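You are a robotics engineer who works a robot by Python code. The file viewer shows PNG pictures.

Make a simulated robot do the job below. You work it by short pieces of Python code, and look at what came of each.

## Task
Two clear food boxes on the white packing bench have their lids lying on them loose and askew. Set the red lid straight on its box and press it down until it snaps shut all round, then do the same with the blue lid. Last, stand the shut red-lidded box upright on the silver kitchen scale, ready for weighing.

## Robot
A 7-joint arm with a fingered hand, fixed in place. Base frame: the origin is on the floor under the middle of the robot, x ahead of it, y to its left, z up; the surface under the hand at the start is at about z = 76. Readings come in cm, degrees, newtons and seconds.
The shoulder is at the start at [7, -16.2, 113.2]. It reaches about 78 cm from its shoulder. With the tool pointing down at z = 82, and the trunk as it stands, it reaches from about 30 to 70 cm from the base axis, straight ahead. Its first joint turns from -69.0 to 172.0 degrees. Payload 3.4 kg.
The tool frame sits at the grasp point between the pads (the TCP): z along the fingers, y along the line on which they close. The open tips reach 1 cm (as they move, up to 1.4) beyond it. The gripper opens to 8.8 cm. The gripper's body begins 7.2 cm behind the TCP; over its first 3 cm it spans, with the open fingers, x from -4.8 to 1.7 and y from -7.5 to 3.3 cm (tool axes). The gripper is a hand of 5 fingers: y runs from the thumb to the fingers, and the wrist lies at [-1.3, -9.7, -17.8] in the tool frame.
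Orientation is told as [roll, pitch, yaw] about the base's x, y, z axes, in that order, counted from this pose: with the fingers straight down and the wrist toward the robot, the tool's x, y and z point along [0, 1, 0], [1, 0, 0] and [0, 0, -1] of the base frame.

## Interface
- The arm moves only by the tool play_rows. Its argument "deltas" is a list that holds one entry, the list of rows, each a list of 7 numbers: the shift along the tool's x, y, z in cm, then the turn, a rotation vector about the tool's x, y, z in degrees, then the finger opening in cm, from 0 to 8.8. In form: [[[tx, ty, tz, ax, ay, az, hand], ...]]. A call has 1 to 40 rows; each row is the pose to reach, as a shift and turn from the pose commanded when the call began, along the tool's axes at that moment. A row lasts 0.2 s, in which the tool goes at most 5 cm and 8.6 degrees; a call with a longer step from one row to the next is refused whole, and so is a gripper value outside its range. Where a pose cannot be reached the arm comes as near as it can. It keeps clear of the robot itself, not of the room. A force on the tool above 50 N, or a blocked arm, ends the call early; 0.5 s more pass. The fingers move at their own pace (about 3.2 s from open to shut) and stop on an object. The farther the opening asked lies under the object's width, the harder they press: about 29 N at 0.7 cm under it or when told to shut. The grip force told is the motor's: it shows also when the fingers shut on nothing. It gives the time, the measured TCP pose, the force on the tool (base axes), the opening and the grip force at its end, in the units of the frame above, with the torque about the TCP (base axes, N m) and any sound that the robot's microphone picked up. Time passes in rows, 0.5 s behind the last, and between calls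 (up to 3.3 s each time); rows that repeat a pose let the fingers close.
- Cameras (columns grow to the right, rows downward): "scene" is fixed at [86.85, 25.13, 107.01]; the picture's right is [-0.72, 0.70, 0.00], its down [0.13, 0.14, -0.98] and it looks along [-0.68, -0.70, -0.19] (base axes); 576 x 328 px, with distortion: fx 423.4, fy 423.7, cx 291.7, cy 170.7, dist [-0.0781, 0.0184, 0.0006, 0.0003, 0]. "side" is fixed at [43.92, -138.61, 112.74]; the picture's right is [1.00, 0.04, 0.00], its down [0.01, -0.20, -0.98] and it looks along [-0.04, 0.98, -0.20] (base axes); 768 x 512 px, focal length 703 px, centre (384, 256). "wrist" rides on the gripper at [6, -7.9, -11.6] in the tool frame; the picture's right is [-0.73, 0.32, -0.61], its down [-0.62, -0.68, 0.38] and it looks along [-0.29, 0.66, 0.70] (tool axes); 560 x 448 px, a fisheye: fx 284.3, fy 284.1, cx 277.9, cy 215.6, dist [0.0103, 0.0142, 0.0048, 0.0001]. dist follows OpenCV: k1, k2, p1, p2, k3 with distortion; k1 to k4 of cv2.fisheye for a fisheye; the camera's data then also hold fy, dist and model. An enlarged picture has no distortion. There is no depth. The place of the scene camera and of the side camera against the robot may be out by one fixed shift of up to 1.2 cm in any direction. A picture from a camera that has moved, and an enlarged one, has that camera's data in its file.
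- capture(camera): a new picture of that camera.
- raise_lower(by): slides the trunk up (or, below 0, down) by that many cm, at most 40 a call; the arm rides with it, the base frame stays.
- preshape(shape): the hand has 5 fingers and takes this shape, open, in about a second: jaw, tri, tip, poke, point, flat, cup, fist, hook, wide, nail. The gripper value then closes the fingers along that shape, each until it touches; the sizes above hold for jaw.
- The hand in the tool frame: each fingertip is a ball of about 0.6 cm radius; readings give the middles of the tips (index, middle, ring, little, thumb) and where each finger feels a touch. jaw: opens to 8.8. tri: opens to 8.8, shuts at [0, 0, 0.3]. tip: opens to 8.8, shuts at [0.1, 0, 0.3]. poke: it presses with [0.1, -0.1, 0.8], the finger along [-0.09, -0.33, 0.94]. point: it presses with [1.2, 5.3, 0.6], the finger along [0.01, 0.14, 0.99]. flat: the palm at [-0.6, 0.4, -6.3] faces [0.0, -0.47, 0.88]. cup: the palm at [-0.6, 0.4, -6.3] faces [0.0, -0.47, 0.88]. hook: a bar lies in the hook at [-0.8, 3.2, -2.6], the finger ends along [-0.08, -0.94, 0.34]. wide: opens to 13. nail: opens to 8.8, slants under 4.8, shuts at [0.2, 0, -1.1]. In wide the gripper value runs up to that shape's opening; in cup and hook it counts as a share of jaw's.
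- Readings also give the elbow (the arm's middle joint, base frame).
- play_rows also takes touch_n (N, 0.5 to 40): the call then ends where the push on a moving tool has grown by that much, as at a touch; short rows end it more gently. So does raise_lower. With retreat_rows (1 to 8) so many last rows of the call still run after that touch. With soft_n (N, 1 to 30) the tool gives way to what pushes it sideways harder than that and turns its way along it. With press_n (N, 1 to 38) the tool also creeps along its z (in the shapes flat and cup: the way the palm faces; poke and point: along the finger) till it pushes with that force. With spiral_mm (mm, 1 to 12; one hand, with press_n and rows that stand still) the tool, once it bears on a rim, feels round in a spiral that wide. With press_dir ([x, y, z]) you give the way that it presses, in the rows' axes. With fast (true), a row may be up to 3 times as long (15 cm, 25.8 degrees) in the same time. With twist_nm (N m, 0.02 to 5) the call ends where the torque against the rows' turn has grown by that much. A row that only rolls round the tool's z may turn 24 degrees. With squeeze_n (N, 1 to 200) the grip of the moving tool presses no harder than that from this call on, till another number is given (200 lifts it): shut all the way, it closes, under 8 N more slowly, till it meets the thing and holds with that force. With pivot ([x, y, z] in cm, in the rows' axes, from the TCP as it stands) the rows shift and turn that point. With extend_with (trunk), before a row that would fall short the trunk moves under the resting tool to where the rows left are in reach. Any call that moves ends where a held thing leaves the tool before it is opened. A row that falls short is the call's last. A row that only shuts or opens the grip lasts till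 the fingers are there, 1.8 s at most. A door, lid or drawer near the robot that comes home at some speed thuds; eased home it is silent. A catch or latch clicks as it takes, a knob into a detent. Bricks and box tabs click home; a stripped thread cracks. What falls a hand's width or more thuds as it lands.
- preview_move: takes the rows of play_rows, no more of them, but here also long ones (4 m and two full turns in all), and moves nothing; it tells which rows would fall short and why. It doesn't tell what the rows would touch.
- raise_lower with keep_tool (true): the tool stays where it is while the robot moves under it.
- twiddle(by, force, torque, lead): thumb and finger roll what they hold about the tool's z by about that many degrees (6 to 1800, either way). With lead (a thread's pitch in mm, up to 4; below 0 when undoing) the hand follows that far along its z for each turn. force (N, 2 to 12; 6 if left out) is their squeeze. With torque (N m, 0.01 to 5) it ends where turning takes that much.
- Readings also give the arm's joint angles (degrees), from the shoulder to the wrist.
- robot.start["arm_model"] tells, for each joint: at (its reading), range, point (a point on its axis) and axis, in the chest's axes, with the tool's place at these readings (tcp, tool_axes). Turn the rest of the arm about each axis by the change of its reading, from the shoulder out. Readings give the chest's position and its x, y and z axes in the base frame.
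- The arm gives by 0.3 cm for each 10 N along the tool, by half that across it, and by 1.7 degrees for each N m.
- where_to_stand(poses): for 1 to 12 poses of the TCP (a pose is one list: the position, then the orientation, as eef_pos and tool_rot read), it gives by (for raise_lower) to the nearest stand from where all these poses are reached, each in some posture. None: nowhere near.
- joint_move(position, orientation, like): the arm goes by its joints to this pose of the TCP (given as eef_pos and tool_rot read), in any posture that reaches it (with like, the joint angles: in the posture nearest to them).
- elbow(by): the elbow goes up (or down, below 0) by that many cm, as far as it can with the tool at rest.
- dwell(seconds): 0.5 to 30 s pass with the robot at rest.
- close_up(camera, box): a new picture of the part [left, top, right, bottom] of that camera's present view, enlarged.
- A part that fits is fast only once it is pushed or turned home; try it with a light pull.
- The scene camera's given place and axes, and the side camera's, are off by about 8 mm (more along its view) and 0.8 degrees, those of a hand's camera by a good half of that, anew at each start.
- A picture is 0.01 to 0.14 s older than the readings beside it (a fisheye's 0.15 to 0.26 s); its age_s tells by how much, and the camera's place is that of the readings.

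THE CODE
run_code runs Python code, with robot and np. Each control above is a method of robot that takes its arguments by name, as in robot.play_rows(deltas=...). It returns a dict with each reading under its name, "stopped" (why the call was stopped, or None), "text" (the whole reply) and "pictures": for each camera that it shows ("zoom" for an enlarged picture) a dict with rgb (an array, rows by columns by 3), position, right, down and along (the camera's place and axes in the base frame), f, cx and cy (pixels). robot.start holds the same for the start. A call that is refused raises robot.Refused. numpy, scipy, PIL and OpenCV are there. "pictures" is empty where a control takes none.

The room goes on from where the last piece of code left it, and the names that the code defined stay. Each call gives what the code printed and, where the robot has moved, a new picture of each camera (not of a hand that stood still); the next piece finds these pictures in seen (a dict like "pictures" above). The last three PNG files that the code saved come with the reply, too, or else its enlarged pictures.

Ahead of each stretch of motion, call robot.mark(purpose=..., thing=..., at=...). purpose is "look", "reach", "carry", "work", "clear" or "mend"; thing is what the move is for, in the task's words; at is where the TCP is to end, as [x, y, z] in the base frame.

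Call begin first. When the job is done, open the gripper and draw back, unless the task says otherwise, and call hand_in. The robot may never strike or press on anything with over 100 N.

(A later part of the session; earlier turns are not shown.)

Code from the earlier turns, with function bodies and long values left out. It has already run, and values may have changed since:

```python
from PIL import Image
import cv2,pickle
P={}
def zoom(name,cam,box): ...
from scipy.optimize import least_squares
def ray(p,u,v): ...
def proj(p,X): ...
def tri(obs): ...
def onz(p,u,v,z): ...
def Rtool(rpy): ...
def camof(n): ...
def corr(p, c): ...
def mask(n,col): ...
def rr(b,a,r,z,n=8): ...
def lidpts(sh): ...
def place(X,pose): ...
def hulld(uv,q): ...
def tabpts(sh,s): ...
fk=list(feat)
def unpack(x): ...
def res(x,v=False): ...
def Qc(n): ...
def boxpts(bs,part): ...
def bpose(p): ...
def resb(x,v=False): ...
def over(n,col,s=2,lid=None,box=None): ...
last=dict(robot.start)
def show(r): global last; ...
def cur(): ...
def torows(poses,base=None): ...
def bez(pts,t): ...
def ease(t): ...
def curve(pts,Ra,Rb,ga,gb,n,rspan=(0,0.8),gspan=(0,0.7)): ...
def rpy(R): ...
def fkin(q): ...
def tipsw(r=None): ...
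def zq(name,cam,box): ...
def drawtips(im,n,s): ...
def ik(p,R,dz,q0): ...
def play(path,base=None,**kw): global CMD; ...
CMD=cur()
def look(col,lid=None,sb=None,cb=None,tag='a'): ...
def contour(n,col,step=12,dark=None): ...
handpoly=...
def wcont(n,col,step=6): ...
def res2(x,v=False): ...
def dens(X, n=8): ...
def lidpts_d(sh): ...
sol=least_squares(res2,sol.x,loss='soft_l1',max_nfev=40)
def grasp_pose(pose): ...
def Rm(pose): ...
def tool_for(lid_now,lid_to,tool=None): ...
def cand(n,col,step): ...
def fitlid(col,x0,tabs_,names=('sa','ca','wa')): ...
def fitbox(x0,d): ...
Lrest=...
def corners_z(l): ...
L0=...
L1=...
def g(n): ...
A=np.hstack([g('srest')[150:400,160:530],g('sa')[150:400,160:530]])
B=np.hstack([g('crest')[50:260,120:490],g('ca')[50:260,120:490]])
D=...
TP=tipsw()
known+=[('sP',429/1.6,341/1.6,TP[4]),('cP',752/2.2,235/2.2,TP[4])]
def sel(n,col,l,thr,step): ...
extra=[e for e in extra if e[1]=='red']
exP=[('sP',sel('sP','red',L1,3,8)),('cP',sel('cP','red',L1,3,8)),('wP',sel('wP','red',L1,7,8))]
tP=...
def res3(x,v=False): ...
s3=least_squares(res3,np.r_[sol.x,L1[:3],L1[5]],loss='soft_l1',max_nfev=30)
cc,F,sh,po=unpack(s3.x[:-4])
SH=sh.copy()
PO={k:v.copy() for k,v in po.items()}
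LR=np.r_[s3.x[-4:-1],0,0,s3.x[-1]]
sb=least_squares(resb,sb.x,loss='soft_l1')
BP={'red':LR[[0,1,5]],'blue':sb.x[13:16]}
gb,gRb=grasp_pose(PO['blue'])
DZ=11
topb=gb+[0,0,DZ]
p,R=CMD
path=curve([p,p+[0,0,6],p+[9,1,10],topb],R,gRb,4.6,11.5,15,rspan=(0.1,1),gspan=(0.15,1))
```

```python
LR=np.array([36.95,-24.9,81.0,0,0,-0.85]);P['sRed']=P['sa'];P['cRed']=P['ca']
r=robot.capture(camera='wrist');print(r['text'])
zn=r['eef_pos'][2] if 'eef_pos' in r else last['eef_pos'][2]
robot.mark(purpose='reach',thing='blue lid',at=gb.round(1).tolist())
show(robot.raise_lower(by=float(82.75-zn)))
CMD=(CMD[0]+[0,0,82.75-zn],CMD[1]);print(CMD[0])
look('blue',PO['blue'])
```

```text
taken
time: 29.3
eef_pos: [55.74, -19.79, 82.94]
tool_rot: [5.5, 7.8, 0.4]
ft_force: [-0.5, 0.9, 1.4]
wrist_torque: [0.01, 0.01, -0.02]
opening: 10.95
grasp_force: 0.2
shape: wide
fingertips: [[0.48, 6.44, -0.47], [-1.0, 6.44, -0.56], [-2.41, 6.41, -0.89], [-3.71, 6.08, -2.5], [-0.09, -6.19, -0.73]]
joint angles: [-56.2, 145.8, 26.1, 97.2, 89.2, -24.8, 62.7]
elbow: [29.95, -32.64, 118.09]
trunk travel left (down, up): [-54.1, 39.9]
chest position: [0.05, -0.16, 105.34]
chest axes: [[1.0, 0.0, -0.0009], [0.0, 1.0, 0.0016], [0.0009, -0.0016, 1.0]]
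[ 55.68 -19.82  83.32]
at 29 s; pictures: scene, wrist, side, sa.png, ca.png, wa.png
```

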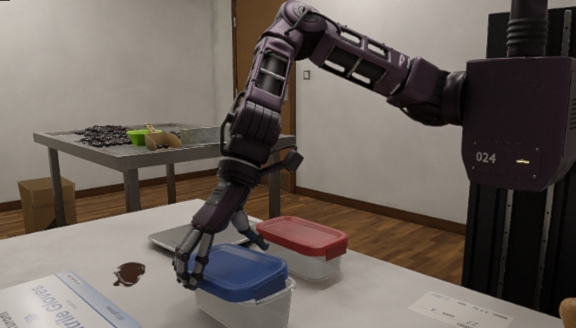

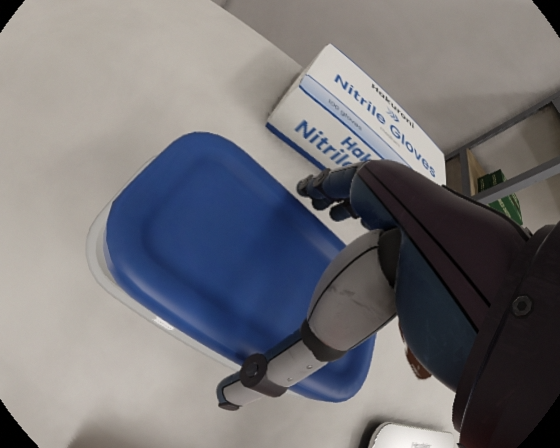

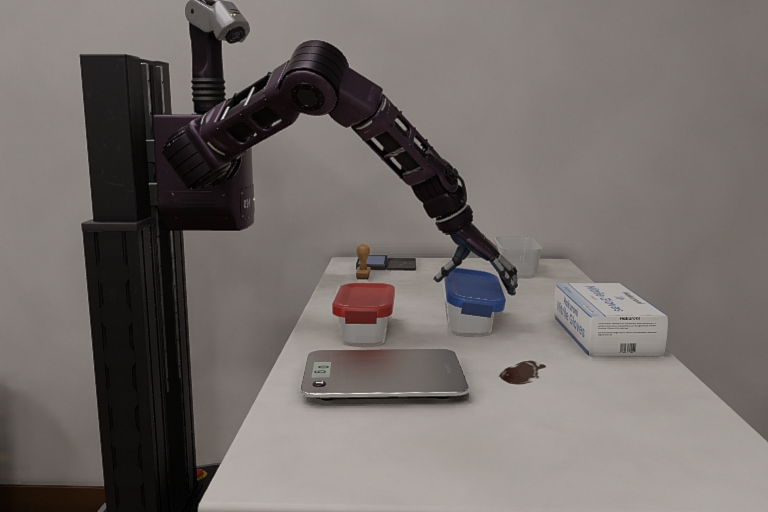

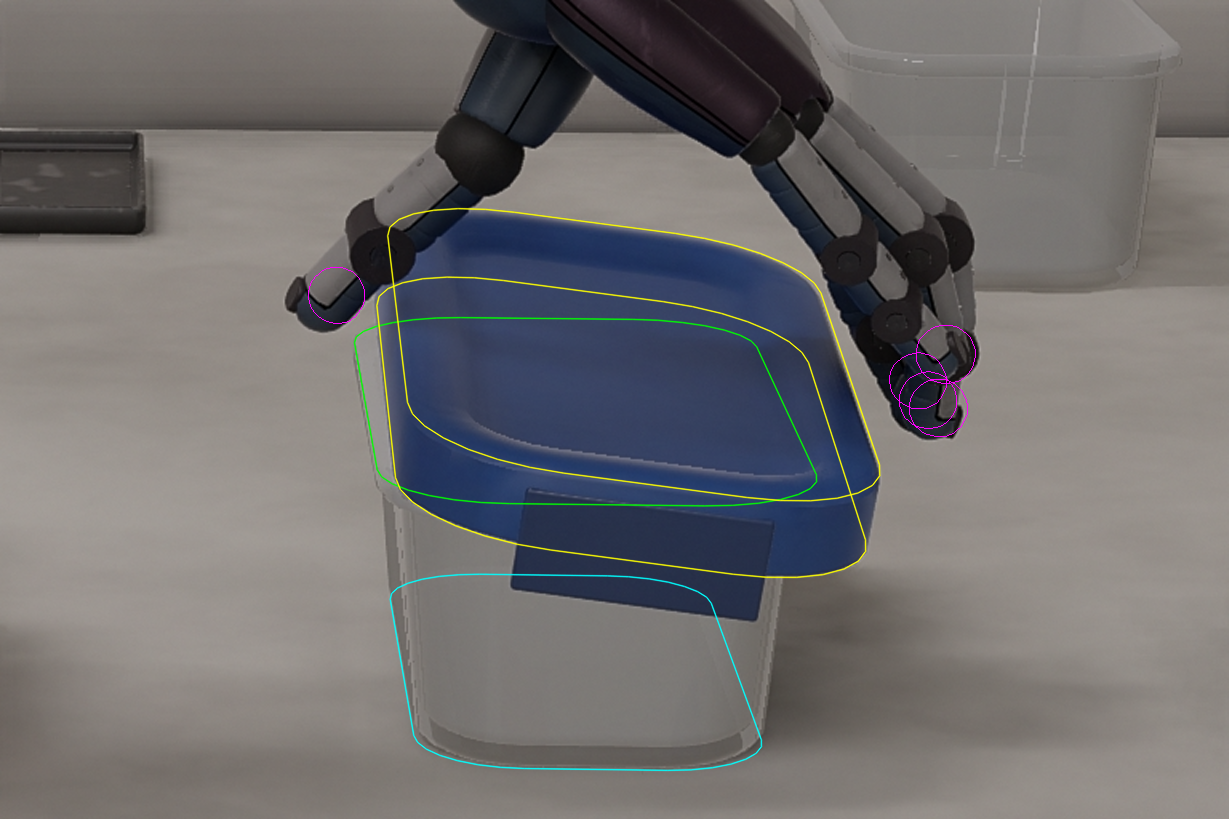

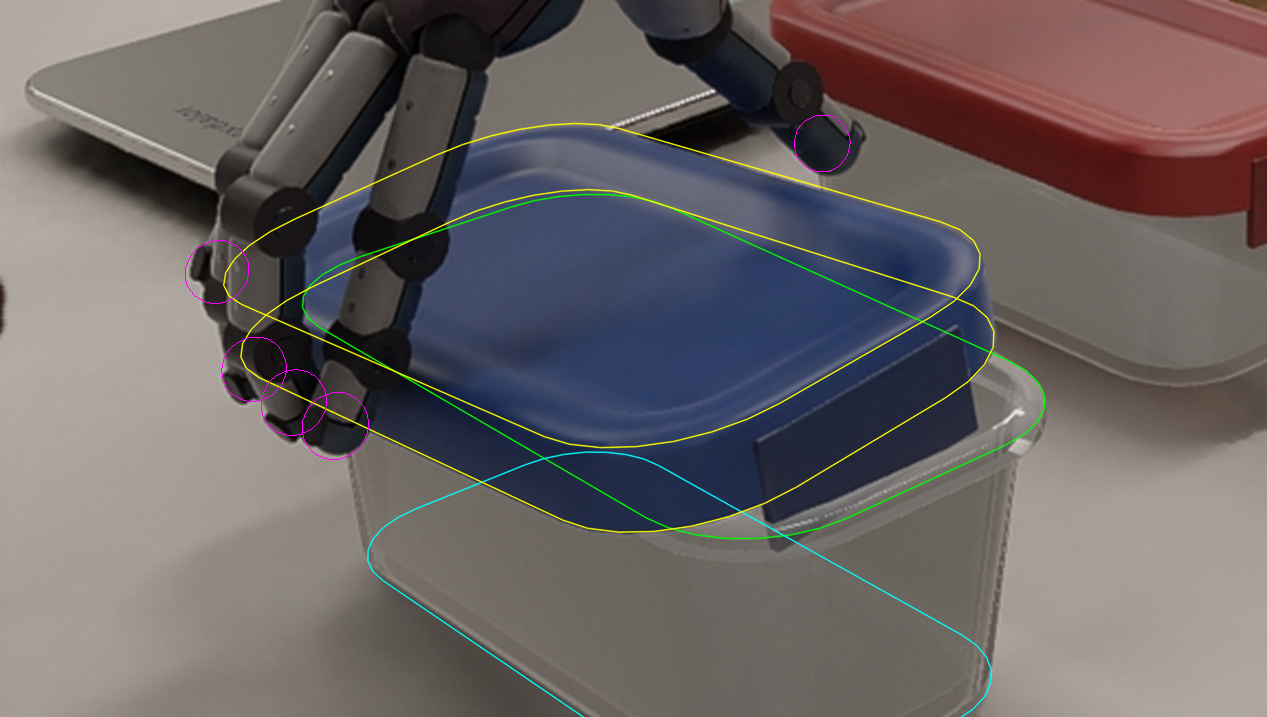

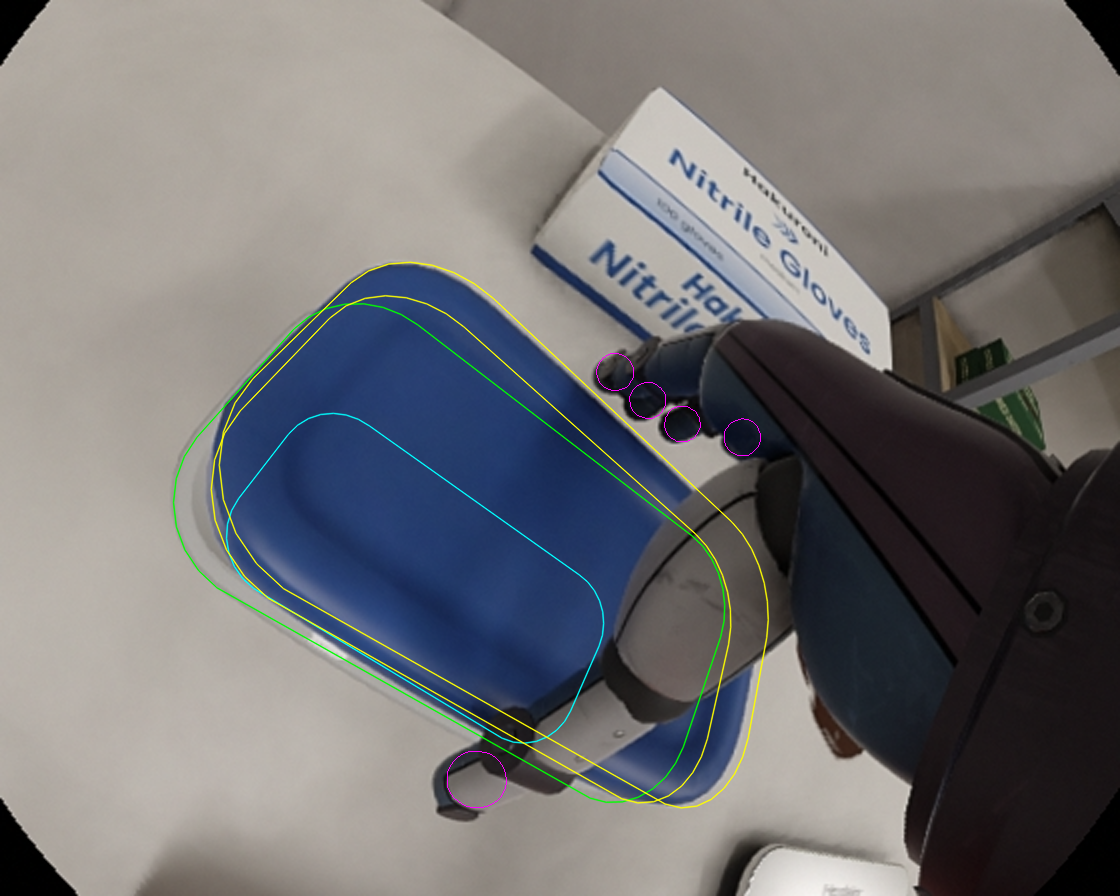

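```python
CMD=cur()
g1=np.array([55.72,-19.8,82.72]);gR1=Rtool([5.4,7.3,0.4])
robot.mark(purpose='reach',thing='blue lid',at=g1.round(1).tolist())
r=play([(g1,gR1,10.6),(g1,gR1,8.6)],squeeze_n=9)
b=BP['blue']
if r['grasp_force']>5 and 9.0<r['opening']<10:
    ln=PO['blue']+[-0.05,0.03,-0.03,-2.5,0.8,-0.8]
    tp,tR=tool_for(ln,np.array([b[0]-0.03,b[1]+0.03,82.75,0,0,-0.5]))
    path=curve([CMD[0],CMD[0]+[0,0,1.0],tp],CMD[1],tR,8.6,8.6,6,rspan=(0,1))
    pv=robot.preview_move(deltas=[torows(path,CMD)])['text'];print(pv)
    if pv.startswith('every'):
        robot.mark(purpose='carry',thing='blue lid',at=[54.9,-18.8,82.0])
        play(path)
look('blue',np.array([b[0],b[1],82.7,0,0,-0.5]))
```

```text
time: 30.3
eef_pos: [55.82, -19.92, 82.73]
tool_rot: [5.6, 7.0, 0.4]
ft_force: [0.4, -0.2, 2.3]
wrist_torque: [0.02, -0.09, -0.02]
opening: 10.18
grasp_force: 6.4
shape: wide
fingertips: [[0.56, 5.25, 0.1], [-1.0, 5.65, -0.25], [-2.37, 5.03, -0.06], [-3.68, 4.87, -1.62], [0.11, -5.75, -0.28]]
touch: [[0.61, 4.55, -0.94], -, [-2.43, 4.58, -0.19], -, [0.06, -5.26, -0.89]]
joint angles: [-57.2, 144.7, 27.5, 97.7, 85.0, -25.3, 65.6]
elbow: [30.12, -33.22, 117.7]
joints allow a turn about the tool's z of: [40.0, -10.0]
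trunk travel left (down, up): [-54.1, 39.9]
chest position: [0.04, -0.16, 105.62]
chest axes: [[1.0, 0.0, -0.0005], [0.0, 1.0, 0.0017], [0.0005, -0.0017, 1.0]]
at 30 s; pictures: scene, wrist, side, sa.png, ca.png, wa.png
```

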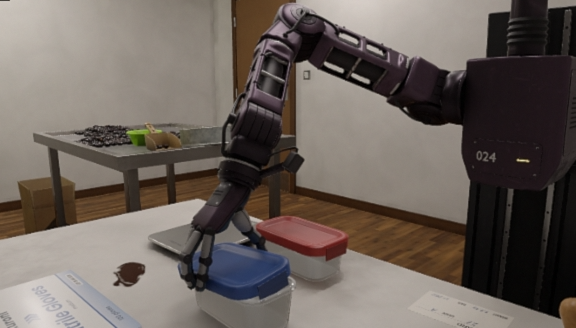

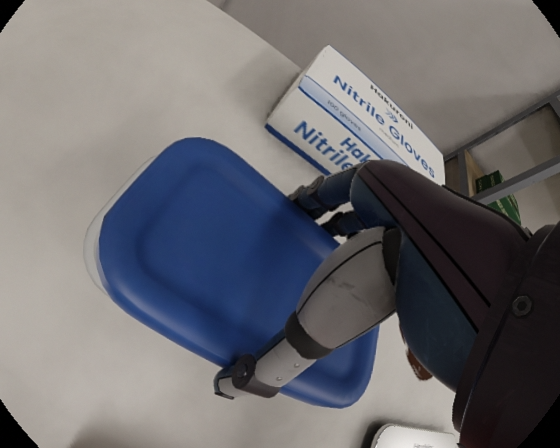

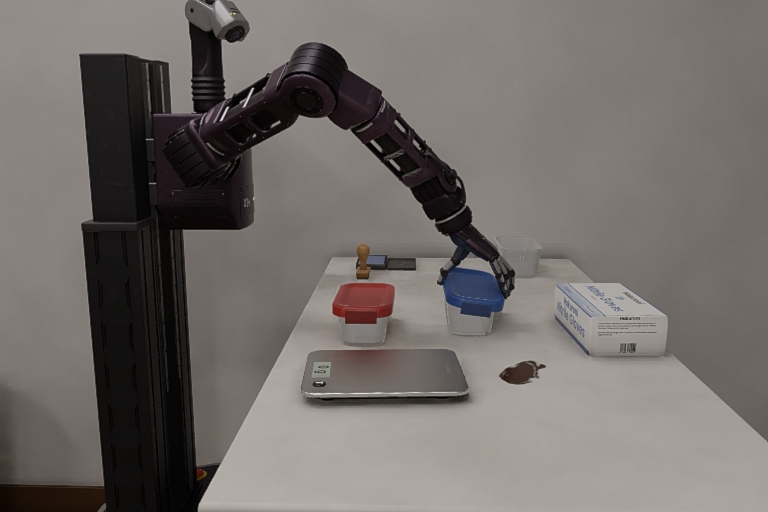

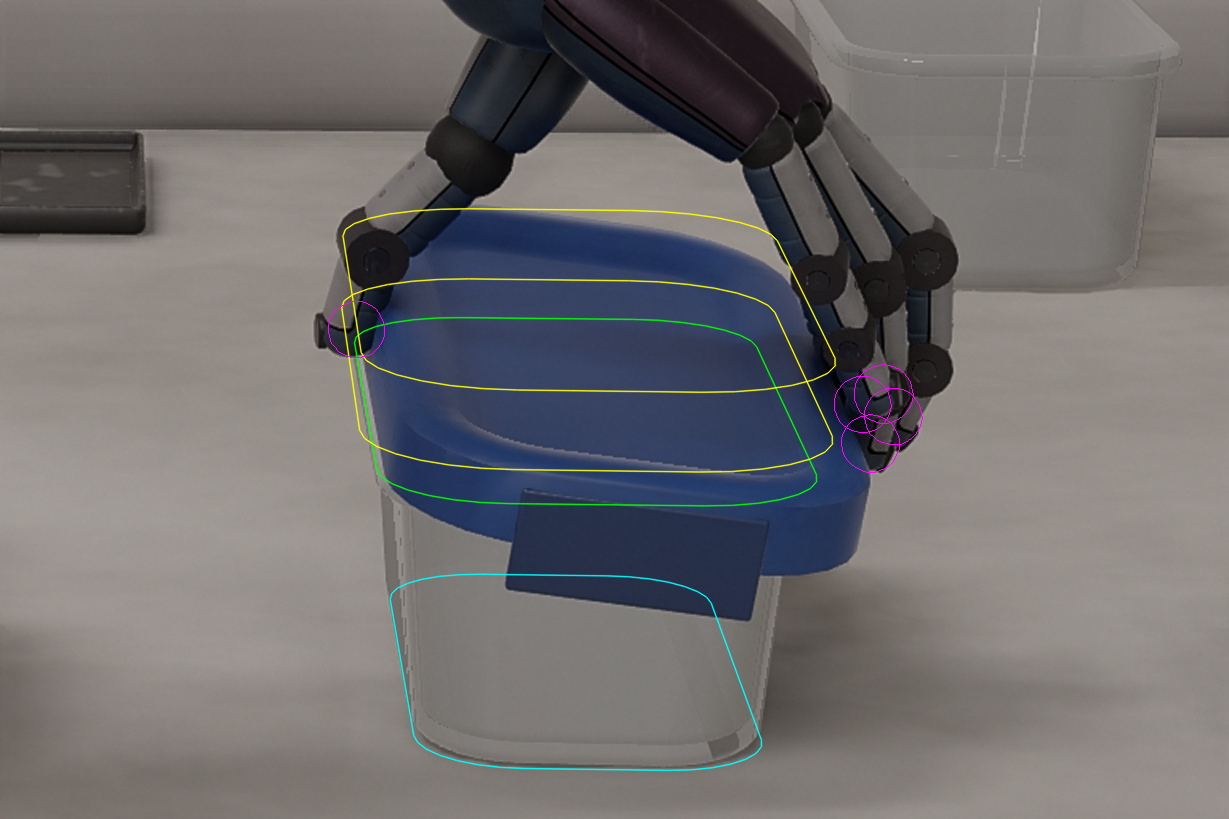

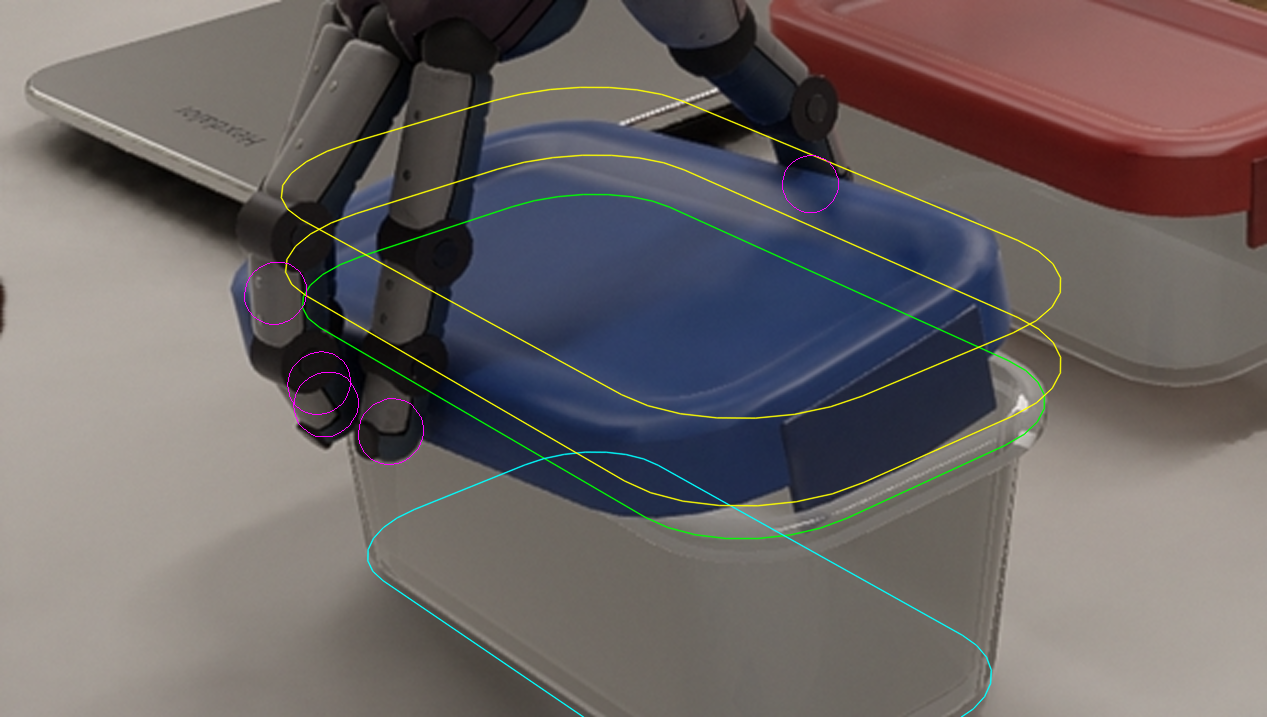

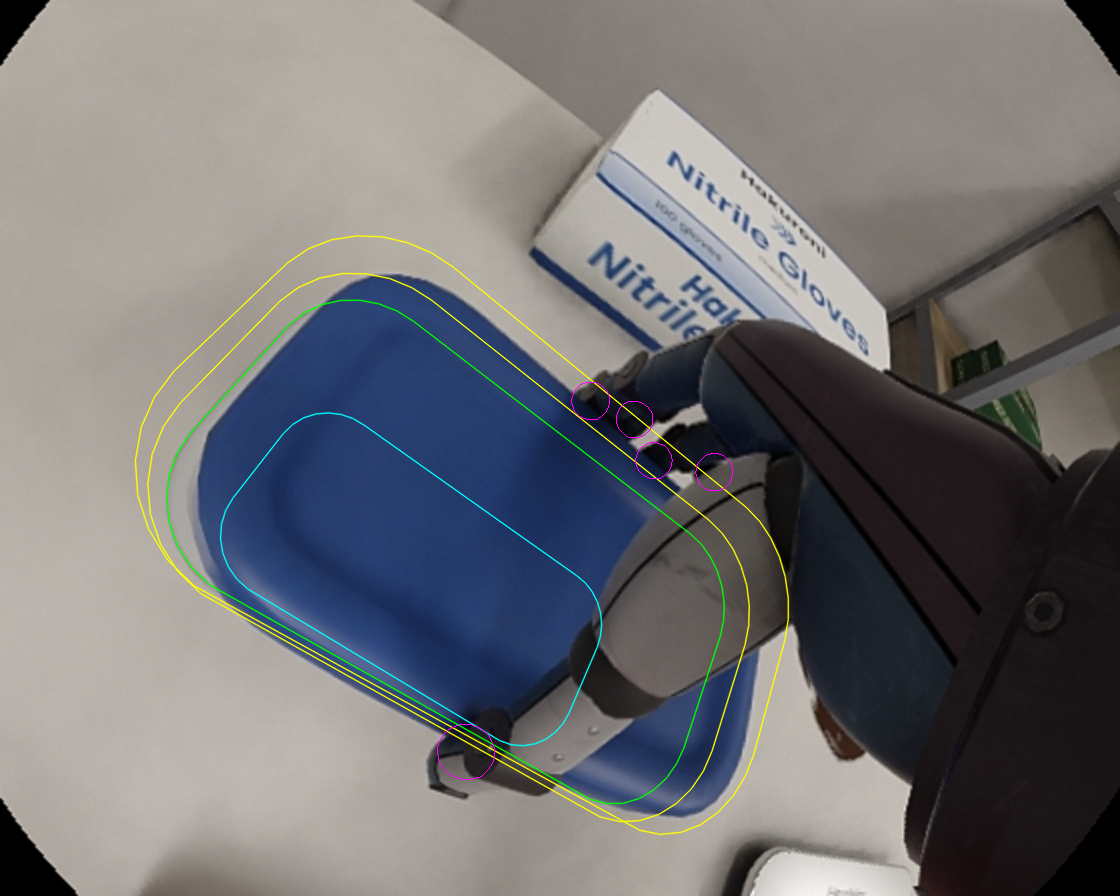

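```python
ln=fitlid('blue',PO['blue']+[-.35,0,0.05,0.3,0,1.5],{'sa':np.array([(523,489),(769,521),(750,621),(505,588)])/1.6,'ca':np.array([(976,304),(781,424),(797,530),(996,409)])/2.2})
tp,tR=tool_for(ln,np.array([b[0]-0.03,b[1],82.8,1,0,-0.3]));print(tp,rpy(tR))
path=curve([CMD[0],CMD[0]+[0,0,1.0],tp],CMD[1],tR,8.6,8.6,6,rspan=(0,1))
pv=robot.preview_move(deltas=[torows(path,CMD)])['text'];print(pv)
if pv.startswith('every'):
    robot.mark(purpose='carry',thing='blue lid',at=[55.2,-18.8,82.0])
    play(path)
look('blue',np.array([b[0],b[1],82.7,0,0,-0.3]))
```

```text
lid [ 55.21 -20.15  81.97   5.87   7.6    1.92] {'sa': 116, 'ca': 102, 'wa': 101} rms 0.35
[ 55.29 -18.66  83.58] [ 0.73 -0.42 -1.77]
every row is in reach
fingertips at the last pose, as now bent (base frame): [[60.6, -18.4, 83.5], [60.9, -19.9, 83.8], [60.2, -21.2, 83.6], [59.9, -22.6, 85.1], [49.5, -18.4, 83.8]]
time: 31.9
eef_pos: [55.46, -18.65, 83.54]
tool_rot: [0.8, -0.3, -1.9]
ft_force: [-0.4, -0.3, -0.5]
wrist_torque: [-0.01, -0.04, -0.01]
opening: 9.91
grasp_force: 9.6
shape: wide
fingertips: [[0.46, 5.17, 0.17], [-0.95, 5.58, -0.17], [-2.37, 5.03, -0.06], [-3.68, 4.87, -1.62], [0.05, -5.71, -0.38]]
touch: [[0.52, 4.5, -0.67], -, [-2.33, 4.6, -0.41], -, [0.11, -5.29, -0.69]]
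joint angles: [-59.4, 140.9, 35.8, 106.5, 57.7, -38.6, 88.2]
elbow: [29.55, -34.5, 116.34]
joints allow a turn about the tool's z of: [30.0, -20.0]
trunk travel left (down, up): [-54.1, 39.9]
chest position: [0.09, -0.17, 105.66]
chest axes: [[1.0, 0.0, -0.0009], [0.0, 1.0, 0.0018], [0.0009, -0.0018, 1.0]]
at 32 s; pictures: scene, wrist, side, sa.png, ca.png, wa.png
```

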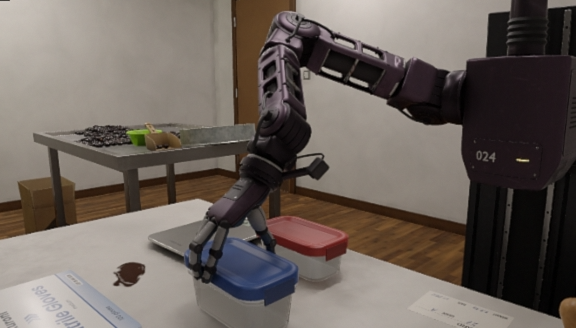

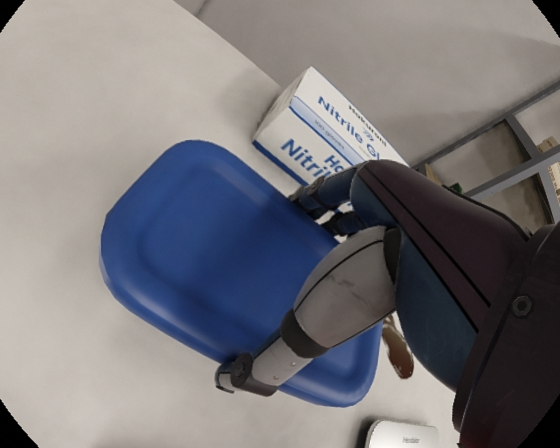

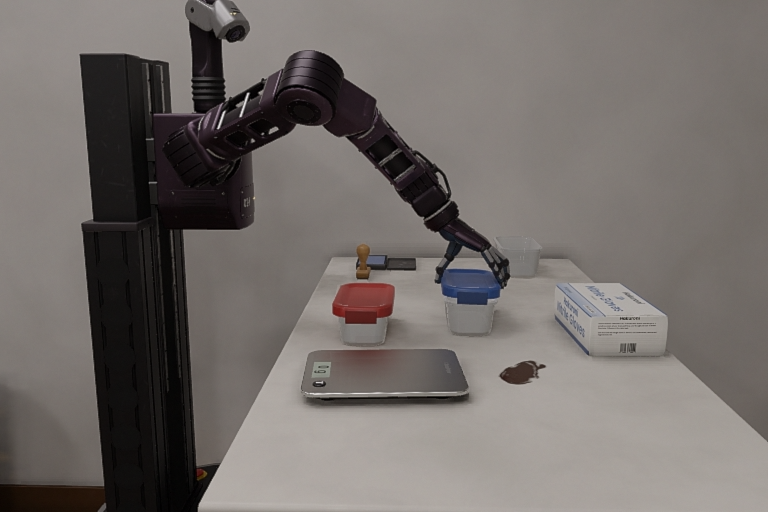

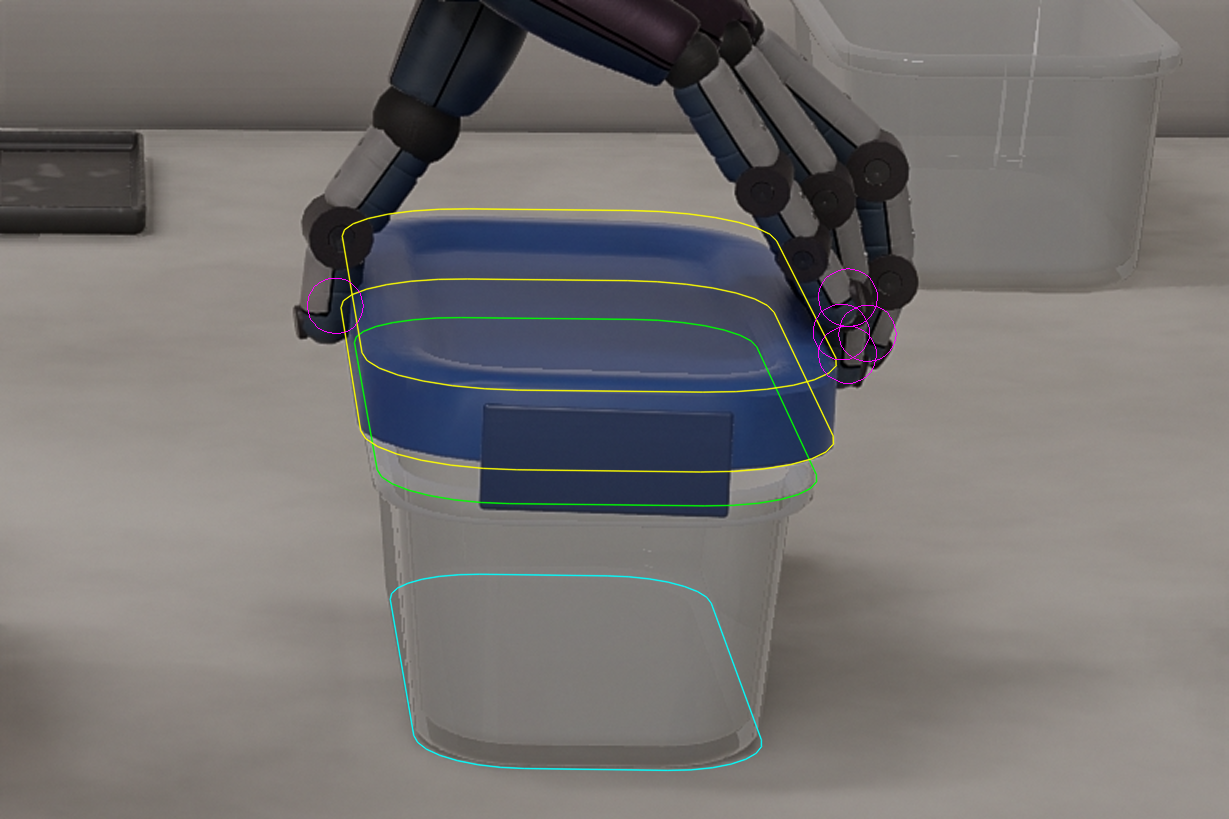

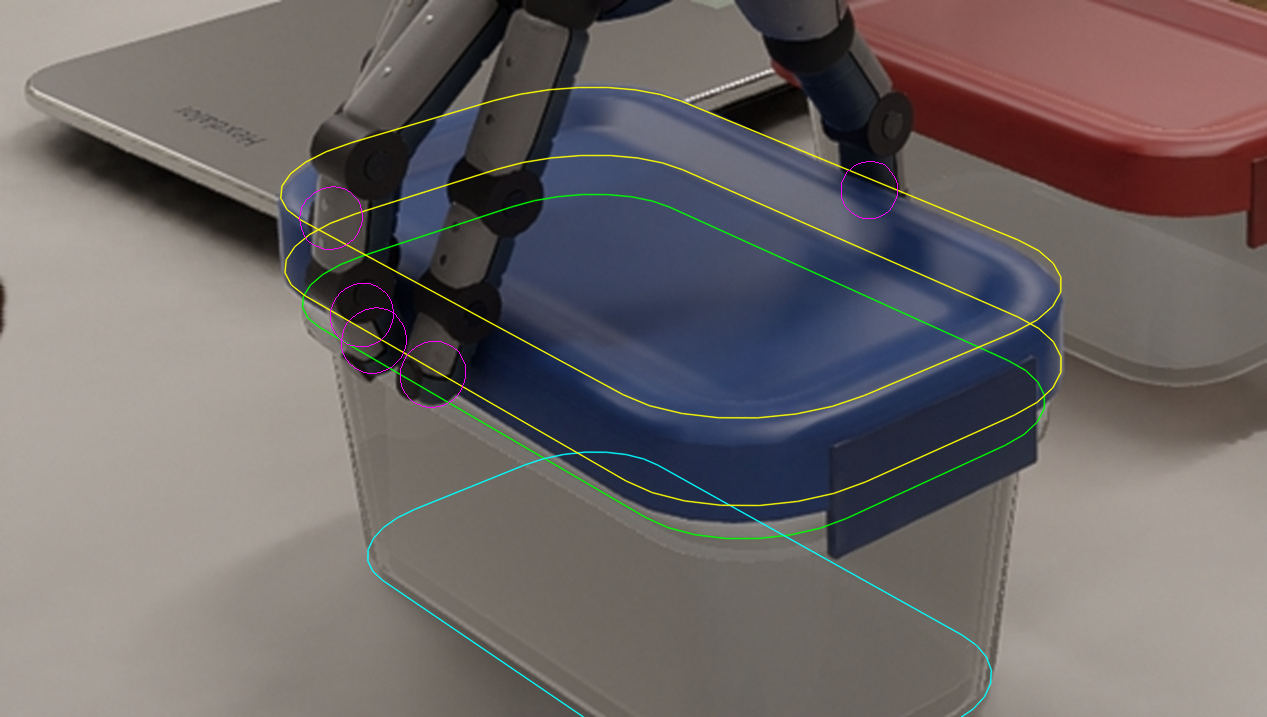

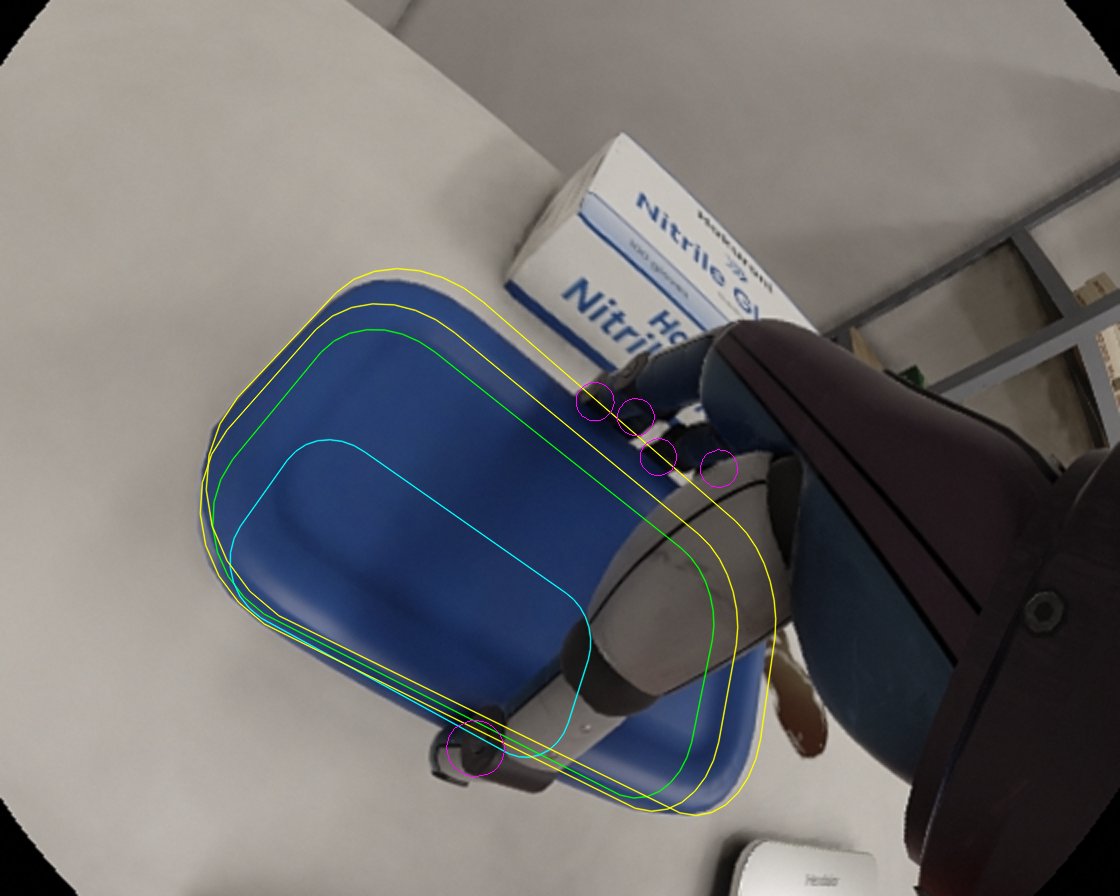

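```python
ln=fitlid('blue',[b[0],b[1],82.6,-1,0.5,-0.3],{'sa':np.array([(484,404),(733,413),(729,517),(480,508)])/1.6,'ca':np.array([(1037,356),(830,446),(831,559),(1037,460)])/2.2})
bx=fitbox(BP['blue'],{('sa','rim',1.6):[(373,484),(814,495)],('sa','body',1.6):[(380,505),(387,590),(789,520),(759,735),(600,767)],('ca','rim',2.2):[(306,330),(1048,420),(740,562)],('ca','body',2.2):[(335,365),(364,545),(1018,480),(994,670),(500,657)]})
b=(bx+BP['blue'])/2;print(b)
if np.abs(b[:2]-ln[:2]).max()<0.4:
    t1=tool_for(ln,np.array([b[0],b[1],82.25,0,0,b[2]]))
    t2=tool_for(ln,np.array([b[0],b[1],80.7,0,0,b[2]]))
    path=curve([CMD[0],t1[0]],CMD[1],t1[1],8.6,8.6,2,rspan=(0,1))
    path+=[(t1[0]+(t2[0]-t1[0])*u,t2[1],8.6) for u in np.linspace(0,1,7)[1:]]
    robot.mark(purpose='carry',thing='blue lid',at=(t2[0]+[0,0,.4]).round(1).tolist())
    play(path,touch_n=5)
    BP['blue']=b
    look('blue',np.array([b[0],b[1],81.12,0,0,b[2]]))
```

```text
lid [ 54.93 -19.05  82.61  -1.12   1.14  -0.67] {'sa': 110, 'ca': 108, 'wa': 93} rms 0.34
box [ 54.87 -18.99  -0.06] [ 0.95  0.21 -0.12  0.43 -1.47 -0.43  0.3   1.26  0.15  2.11  0.79  1.95  0.97 -0.28  1.27]
[ 54.89 -19.02  -0.09]
time: 33.6
eef_pos: [55.35, -18.62, 82.91]
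tool_rot: [2.0, -1.8, -1.5]
ft_force: [-0.5, -0.4, 1.5]
wrist_torque: [0.01, -0.01, 0.02]
opening: 9.88
grasp_force: 9.3
shape: wide
fingertips: [[0.46, 5.17, 0.17], [-0.95, 5.58, -0.17], [-2.28, 4.87, -0.01], [-3.68, 4.87, -1.62], [-0.05, -5.77, -0.32]]
touch: [[0.57, 4.39, -0.67], -, [-2.27, 4.5, -0.18], -, [-0.06, -5.36, -0.91]]
joint angles: [-60.9, 139.2, 36.6, 107.6, 52.7, -38.4, 91.0]
elbow: [29.43, -35.25, 115.39]
joints allow a turn about the tool's z of: [30.0, -20.0]
trunk travel left (down, up): [-54.2, 39.8]
chest position: [0.06, -0.15, 105.65]
chest axes: [[1.0, 0.0, -0.0006], [0.0, 1.0, 0.0016], [0.0006, -0.0016, 1.0]]
stopped in row 6: the force on the tool changed by as much as was asked; the commanded pose now lies on the row's line, as far along as the tool got
at 34 s; pictures: scene, wrist, side, sa.png, ca.png, wa.png
```

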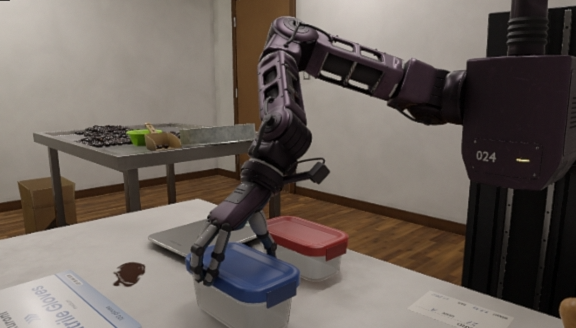

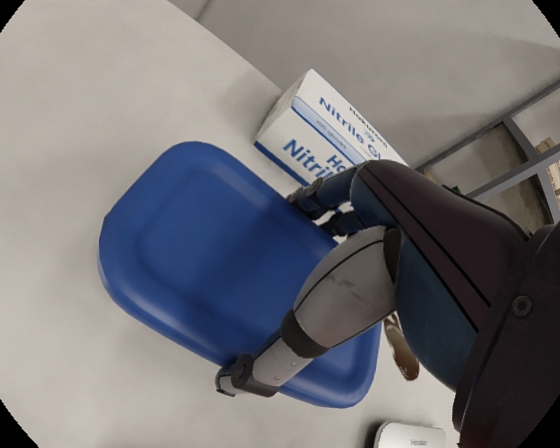

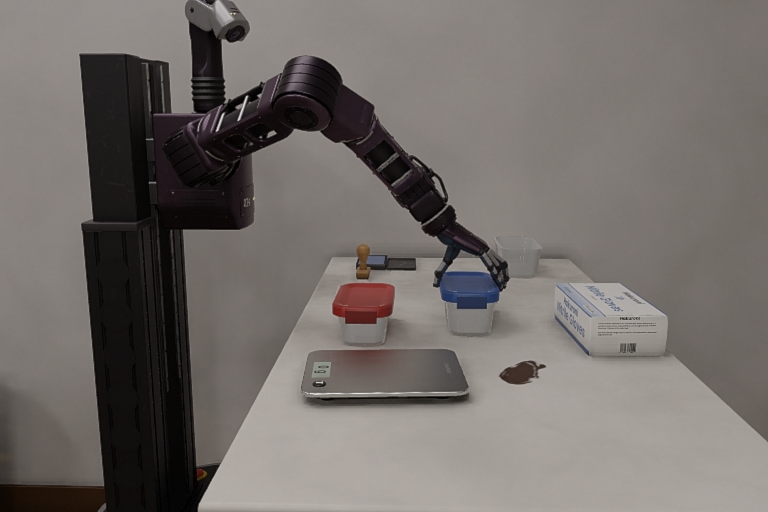

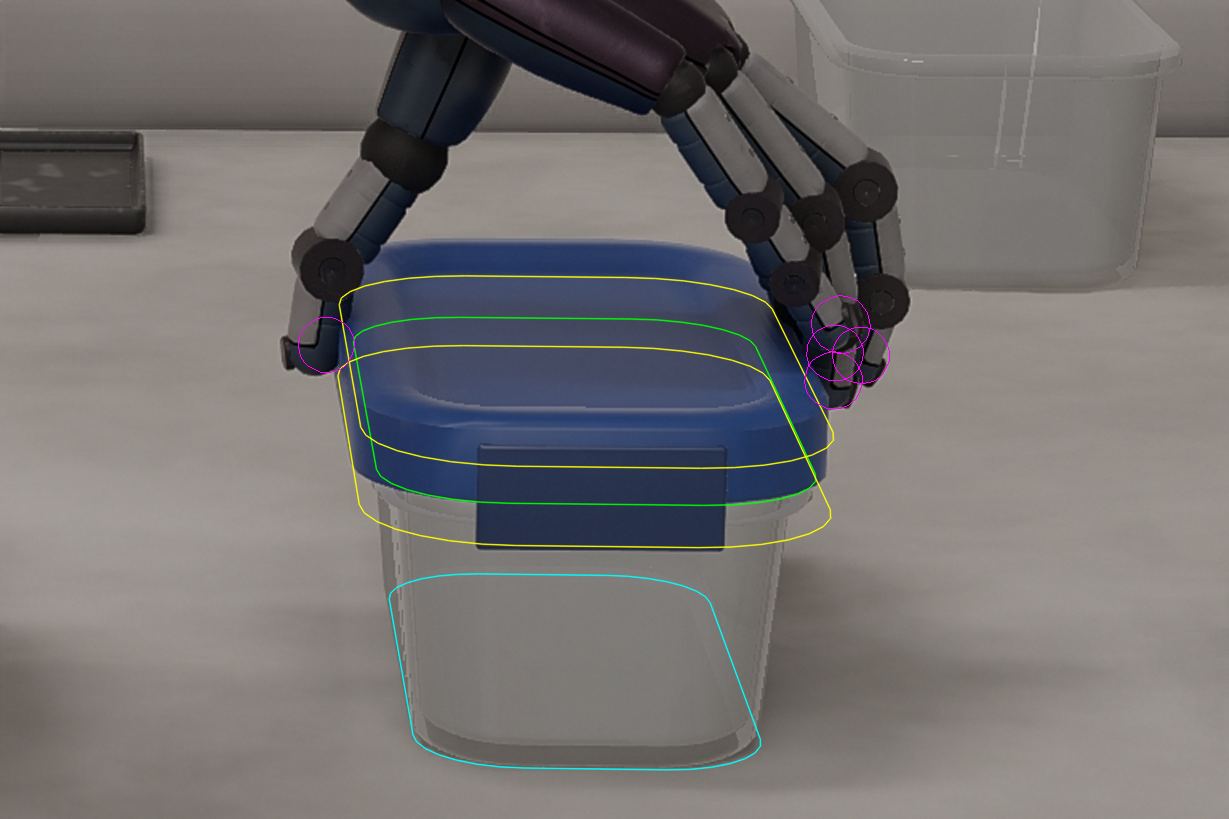

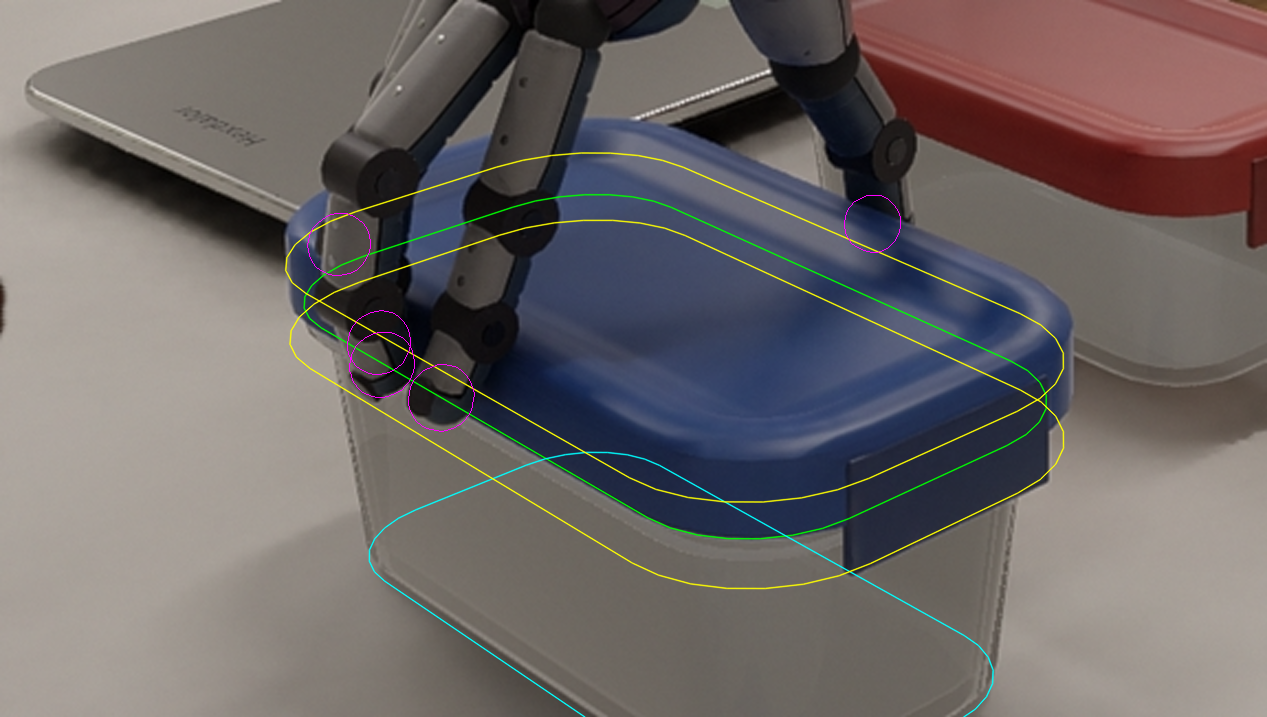

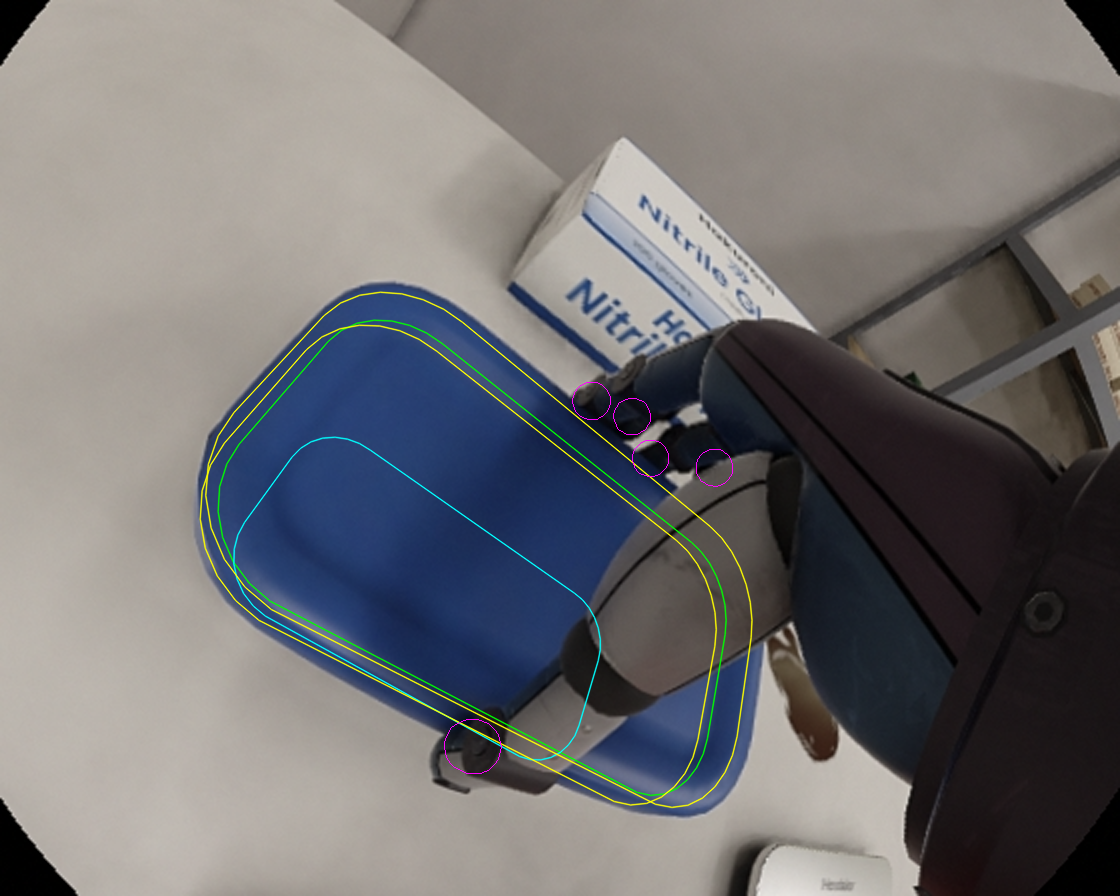

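```python
ln=fitlid('blue',[b[0]-.12,b[1],82.0,0,0,0],{'sa':np.array([(479,445),(727,447),(726,551),(477,549)])/1.6,'ca':np.array([(1050,373),(846,460),(846,574),(1049,480)])/2.2})
print(ln[:2]-b[:2],corners_z(ln))
zq('sb','side',[436,270,506,340]);zq('cb','scene',[215,260,311,314])
for n in('sb','cb'):
    Image.fromarray(cv2.resize(np.clip((P[n]['rgb'].astype(float)-30)*1.8,0,255).astype(np.uint8),None,fx=2,fy=2,interpolation=cv2.INTER_CUBIC)).save(n+'.png')
```

```text
lid [ 54.73 -19.04  81.99  -0.06  -0.15   0.22] {'sa': 107, 'ca': 112, 'wa': 94} rms 0.35
[-0.16 -0.02] [81.98 82.01 81.97 81.99]
at 34 s; pictures: sb.png, cb.png
```

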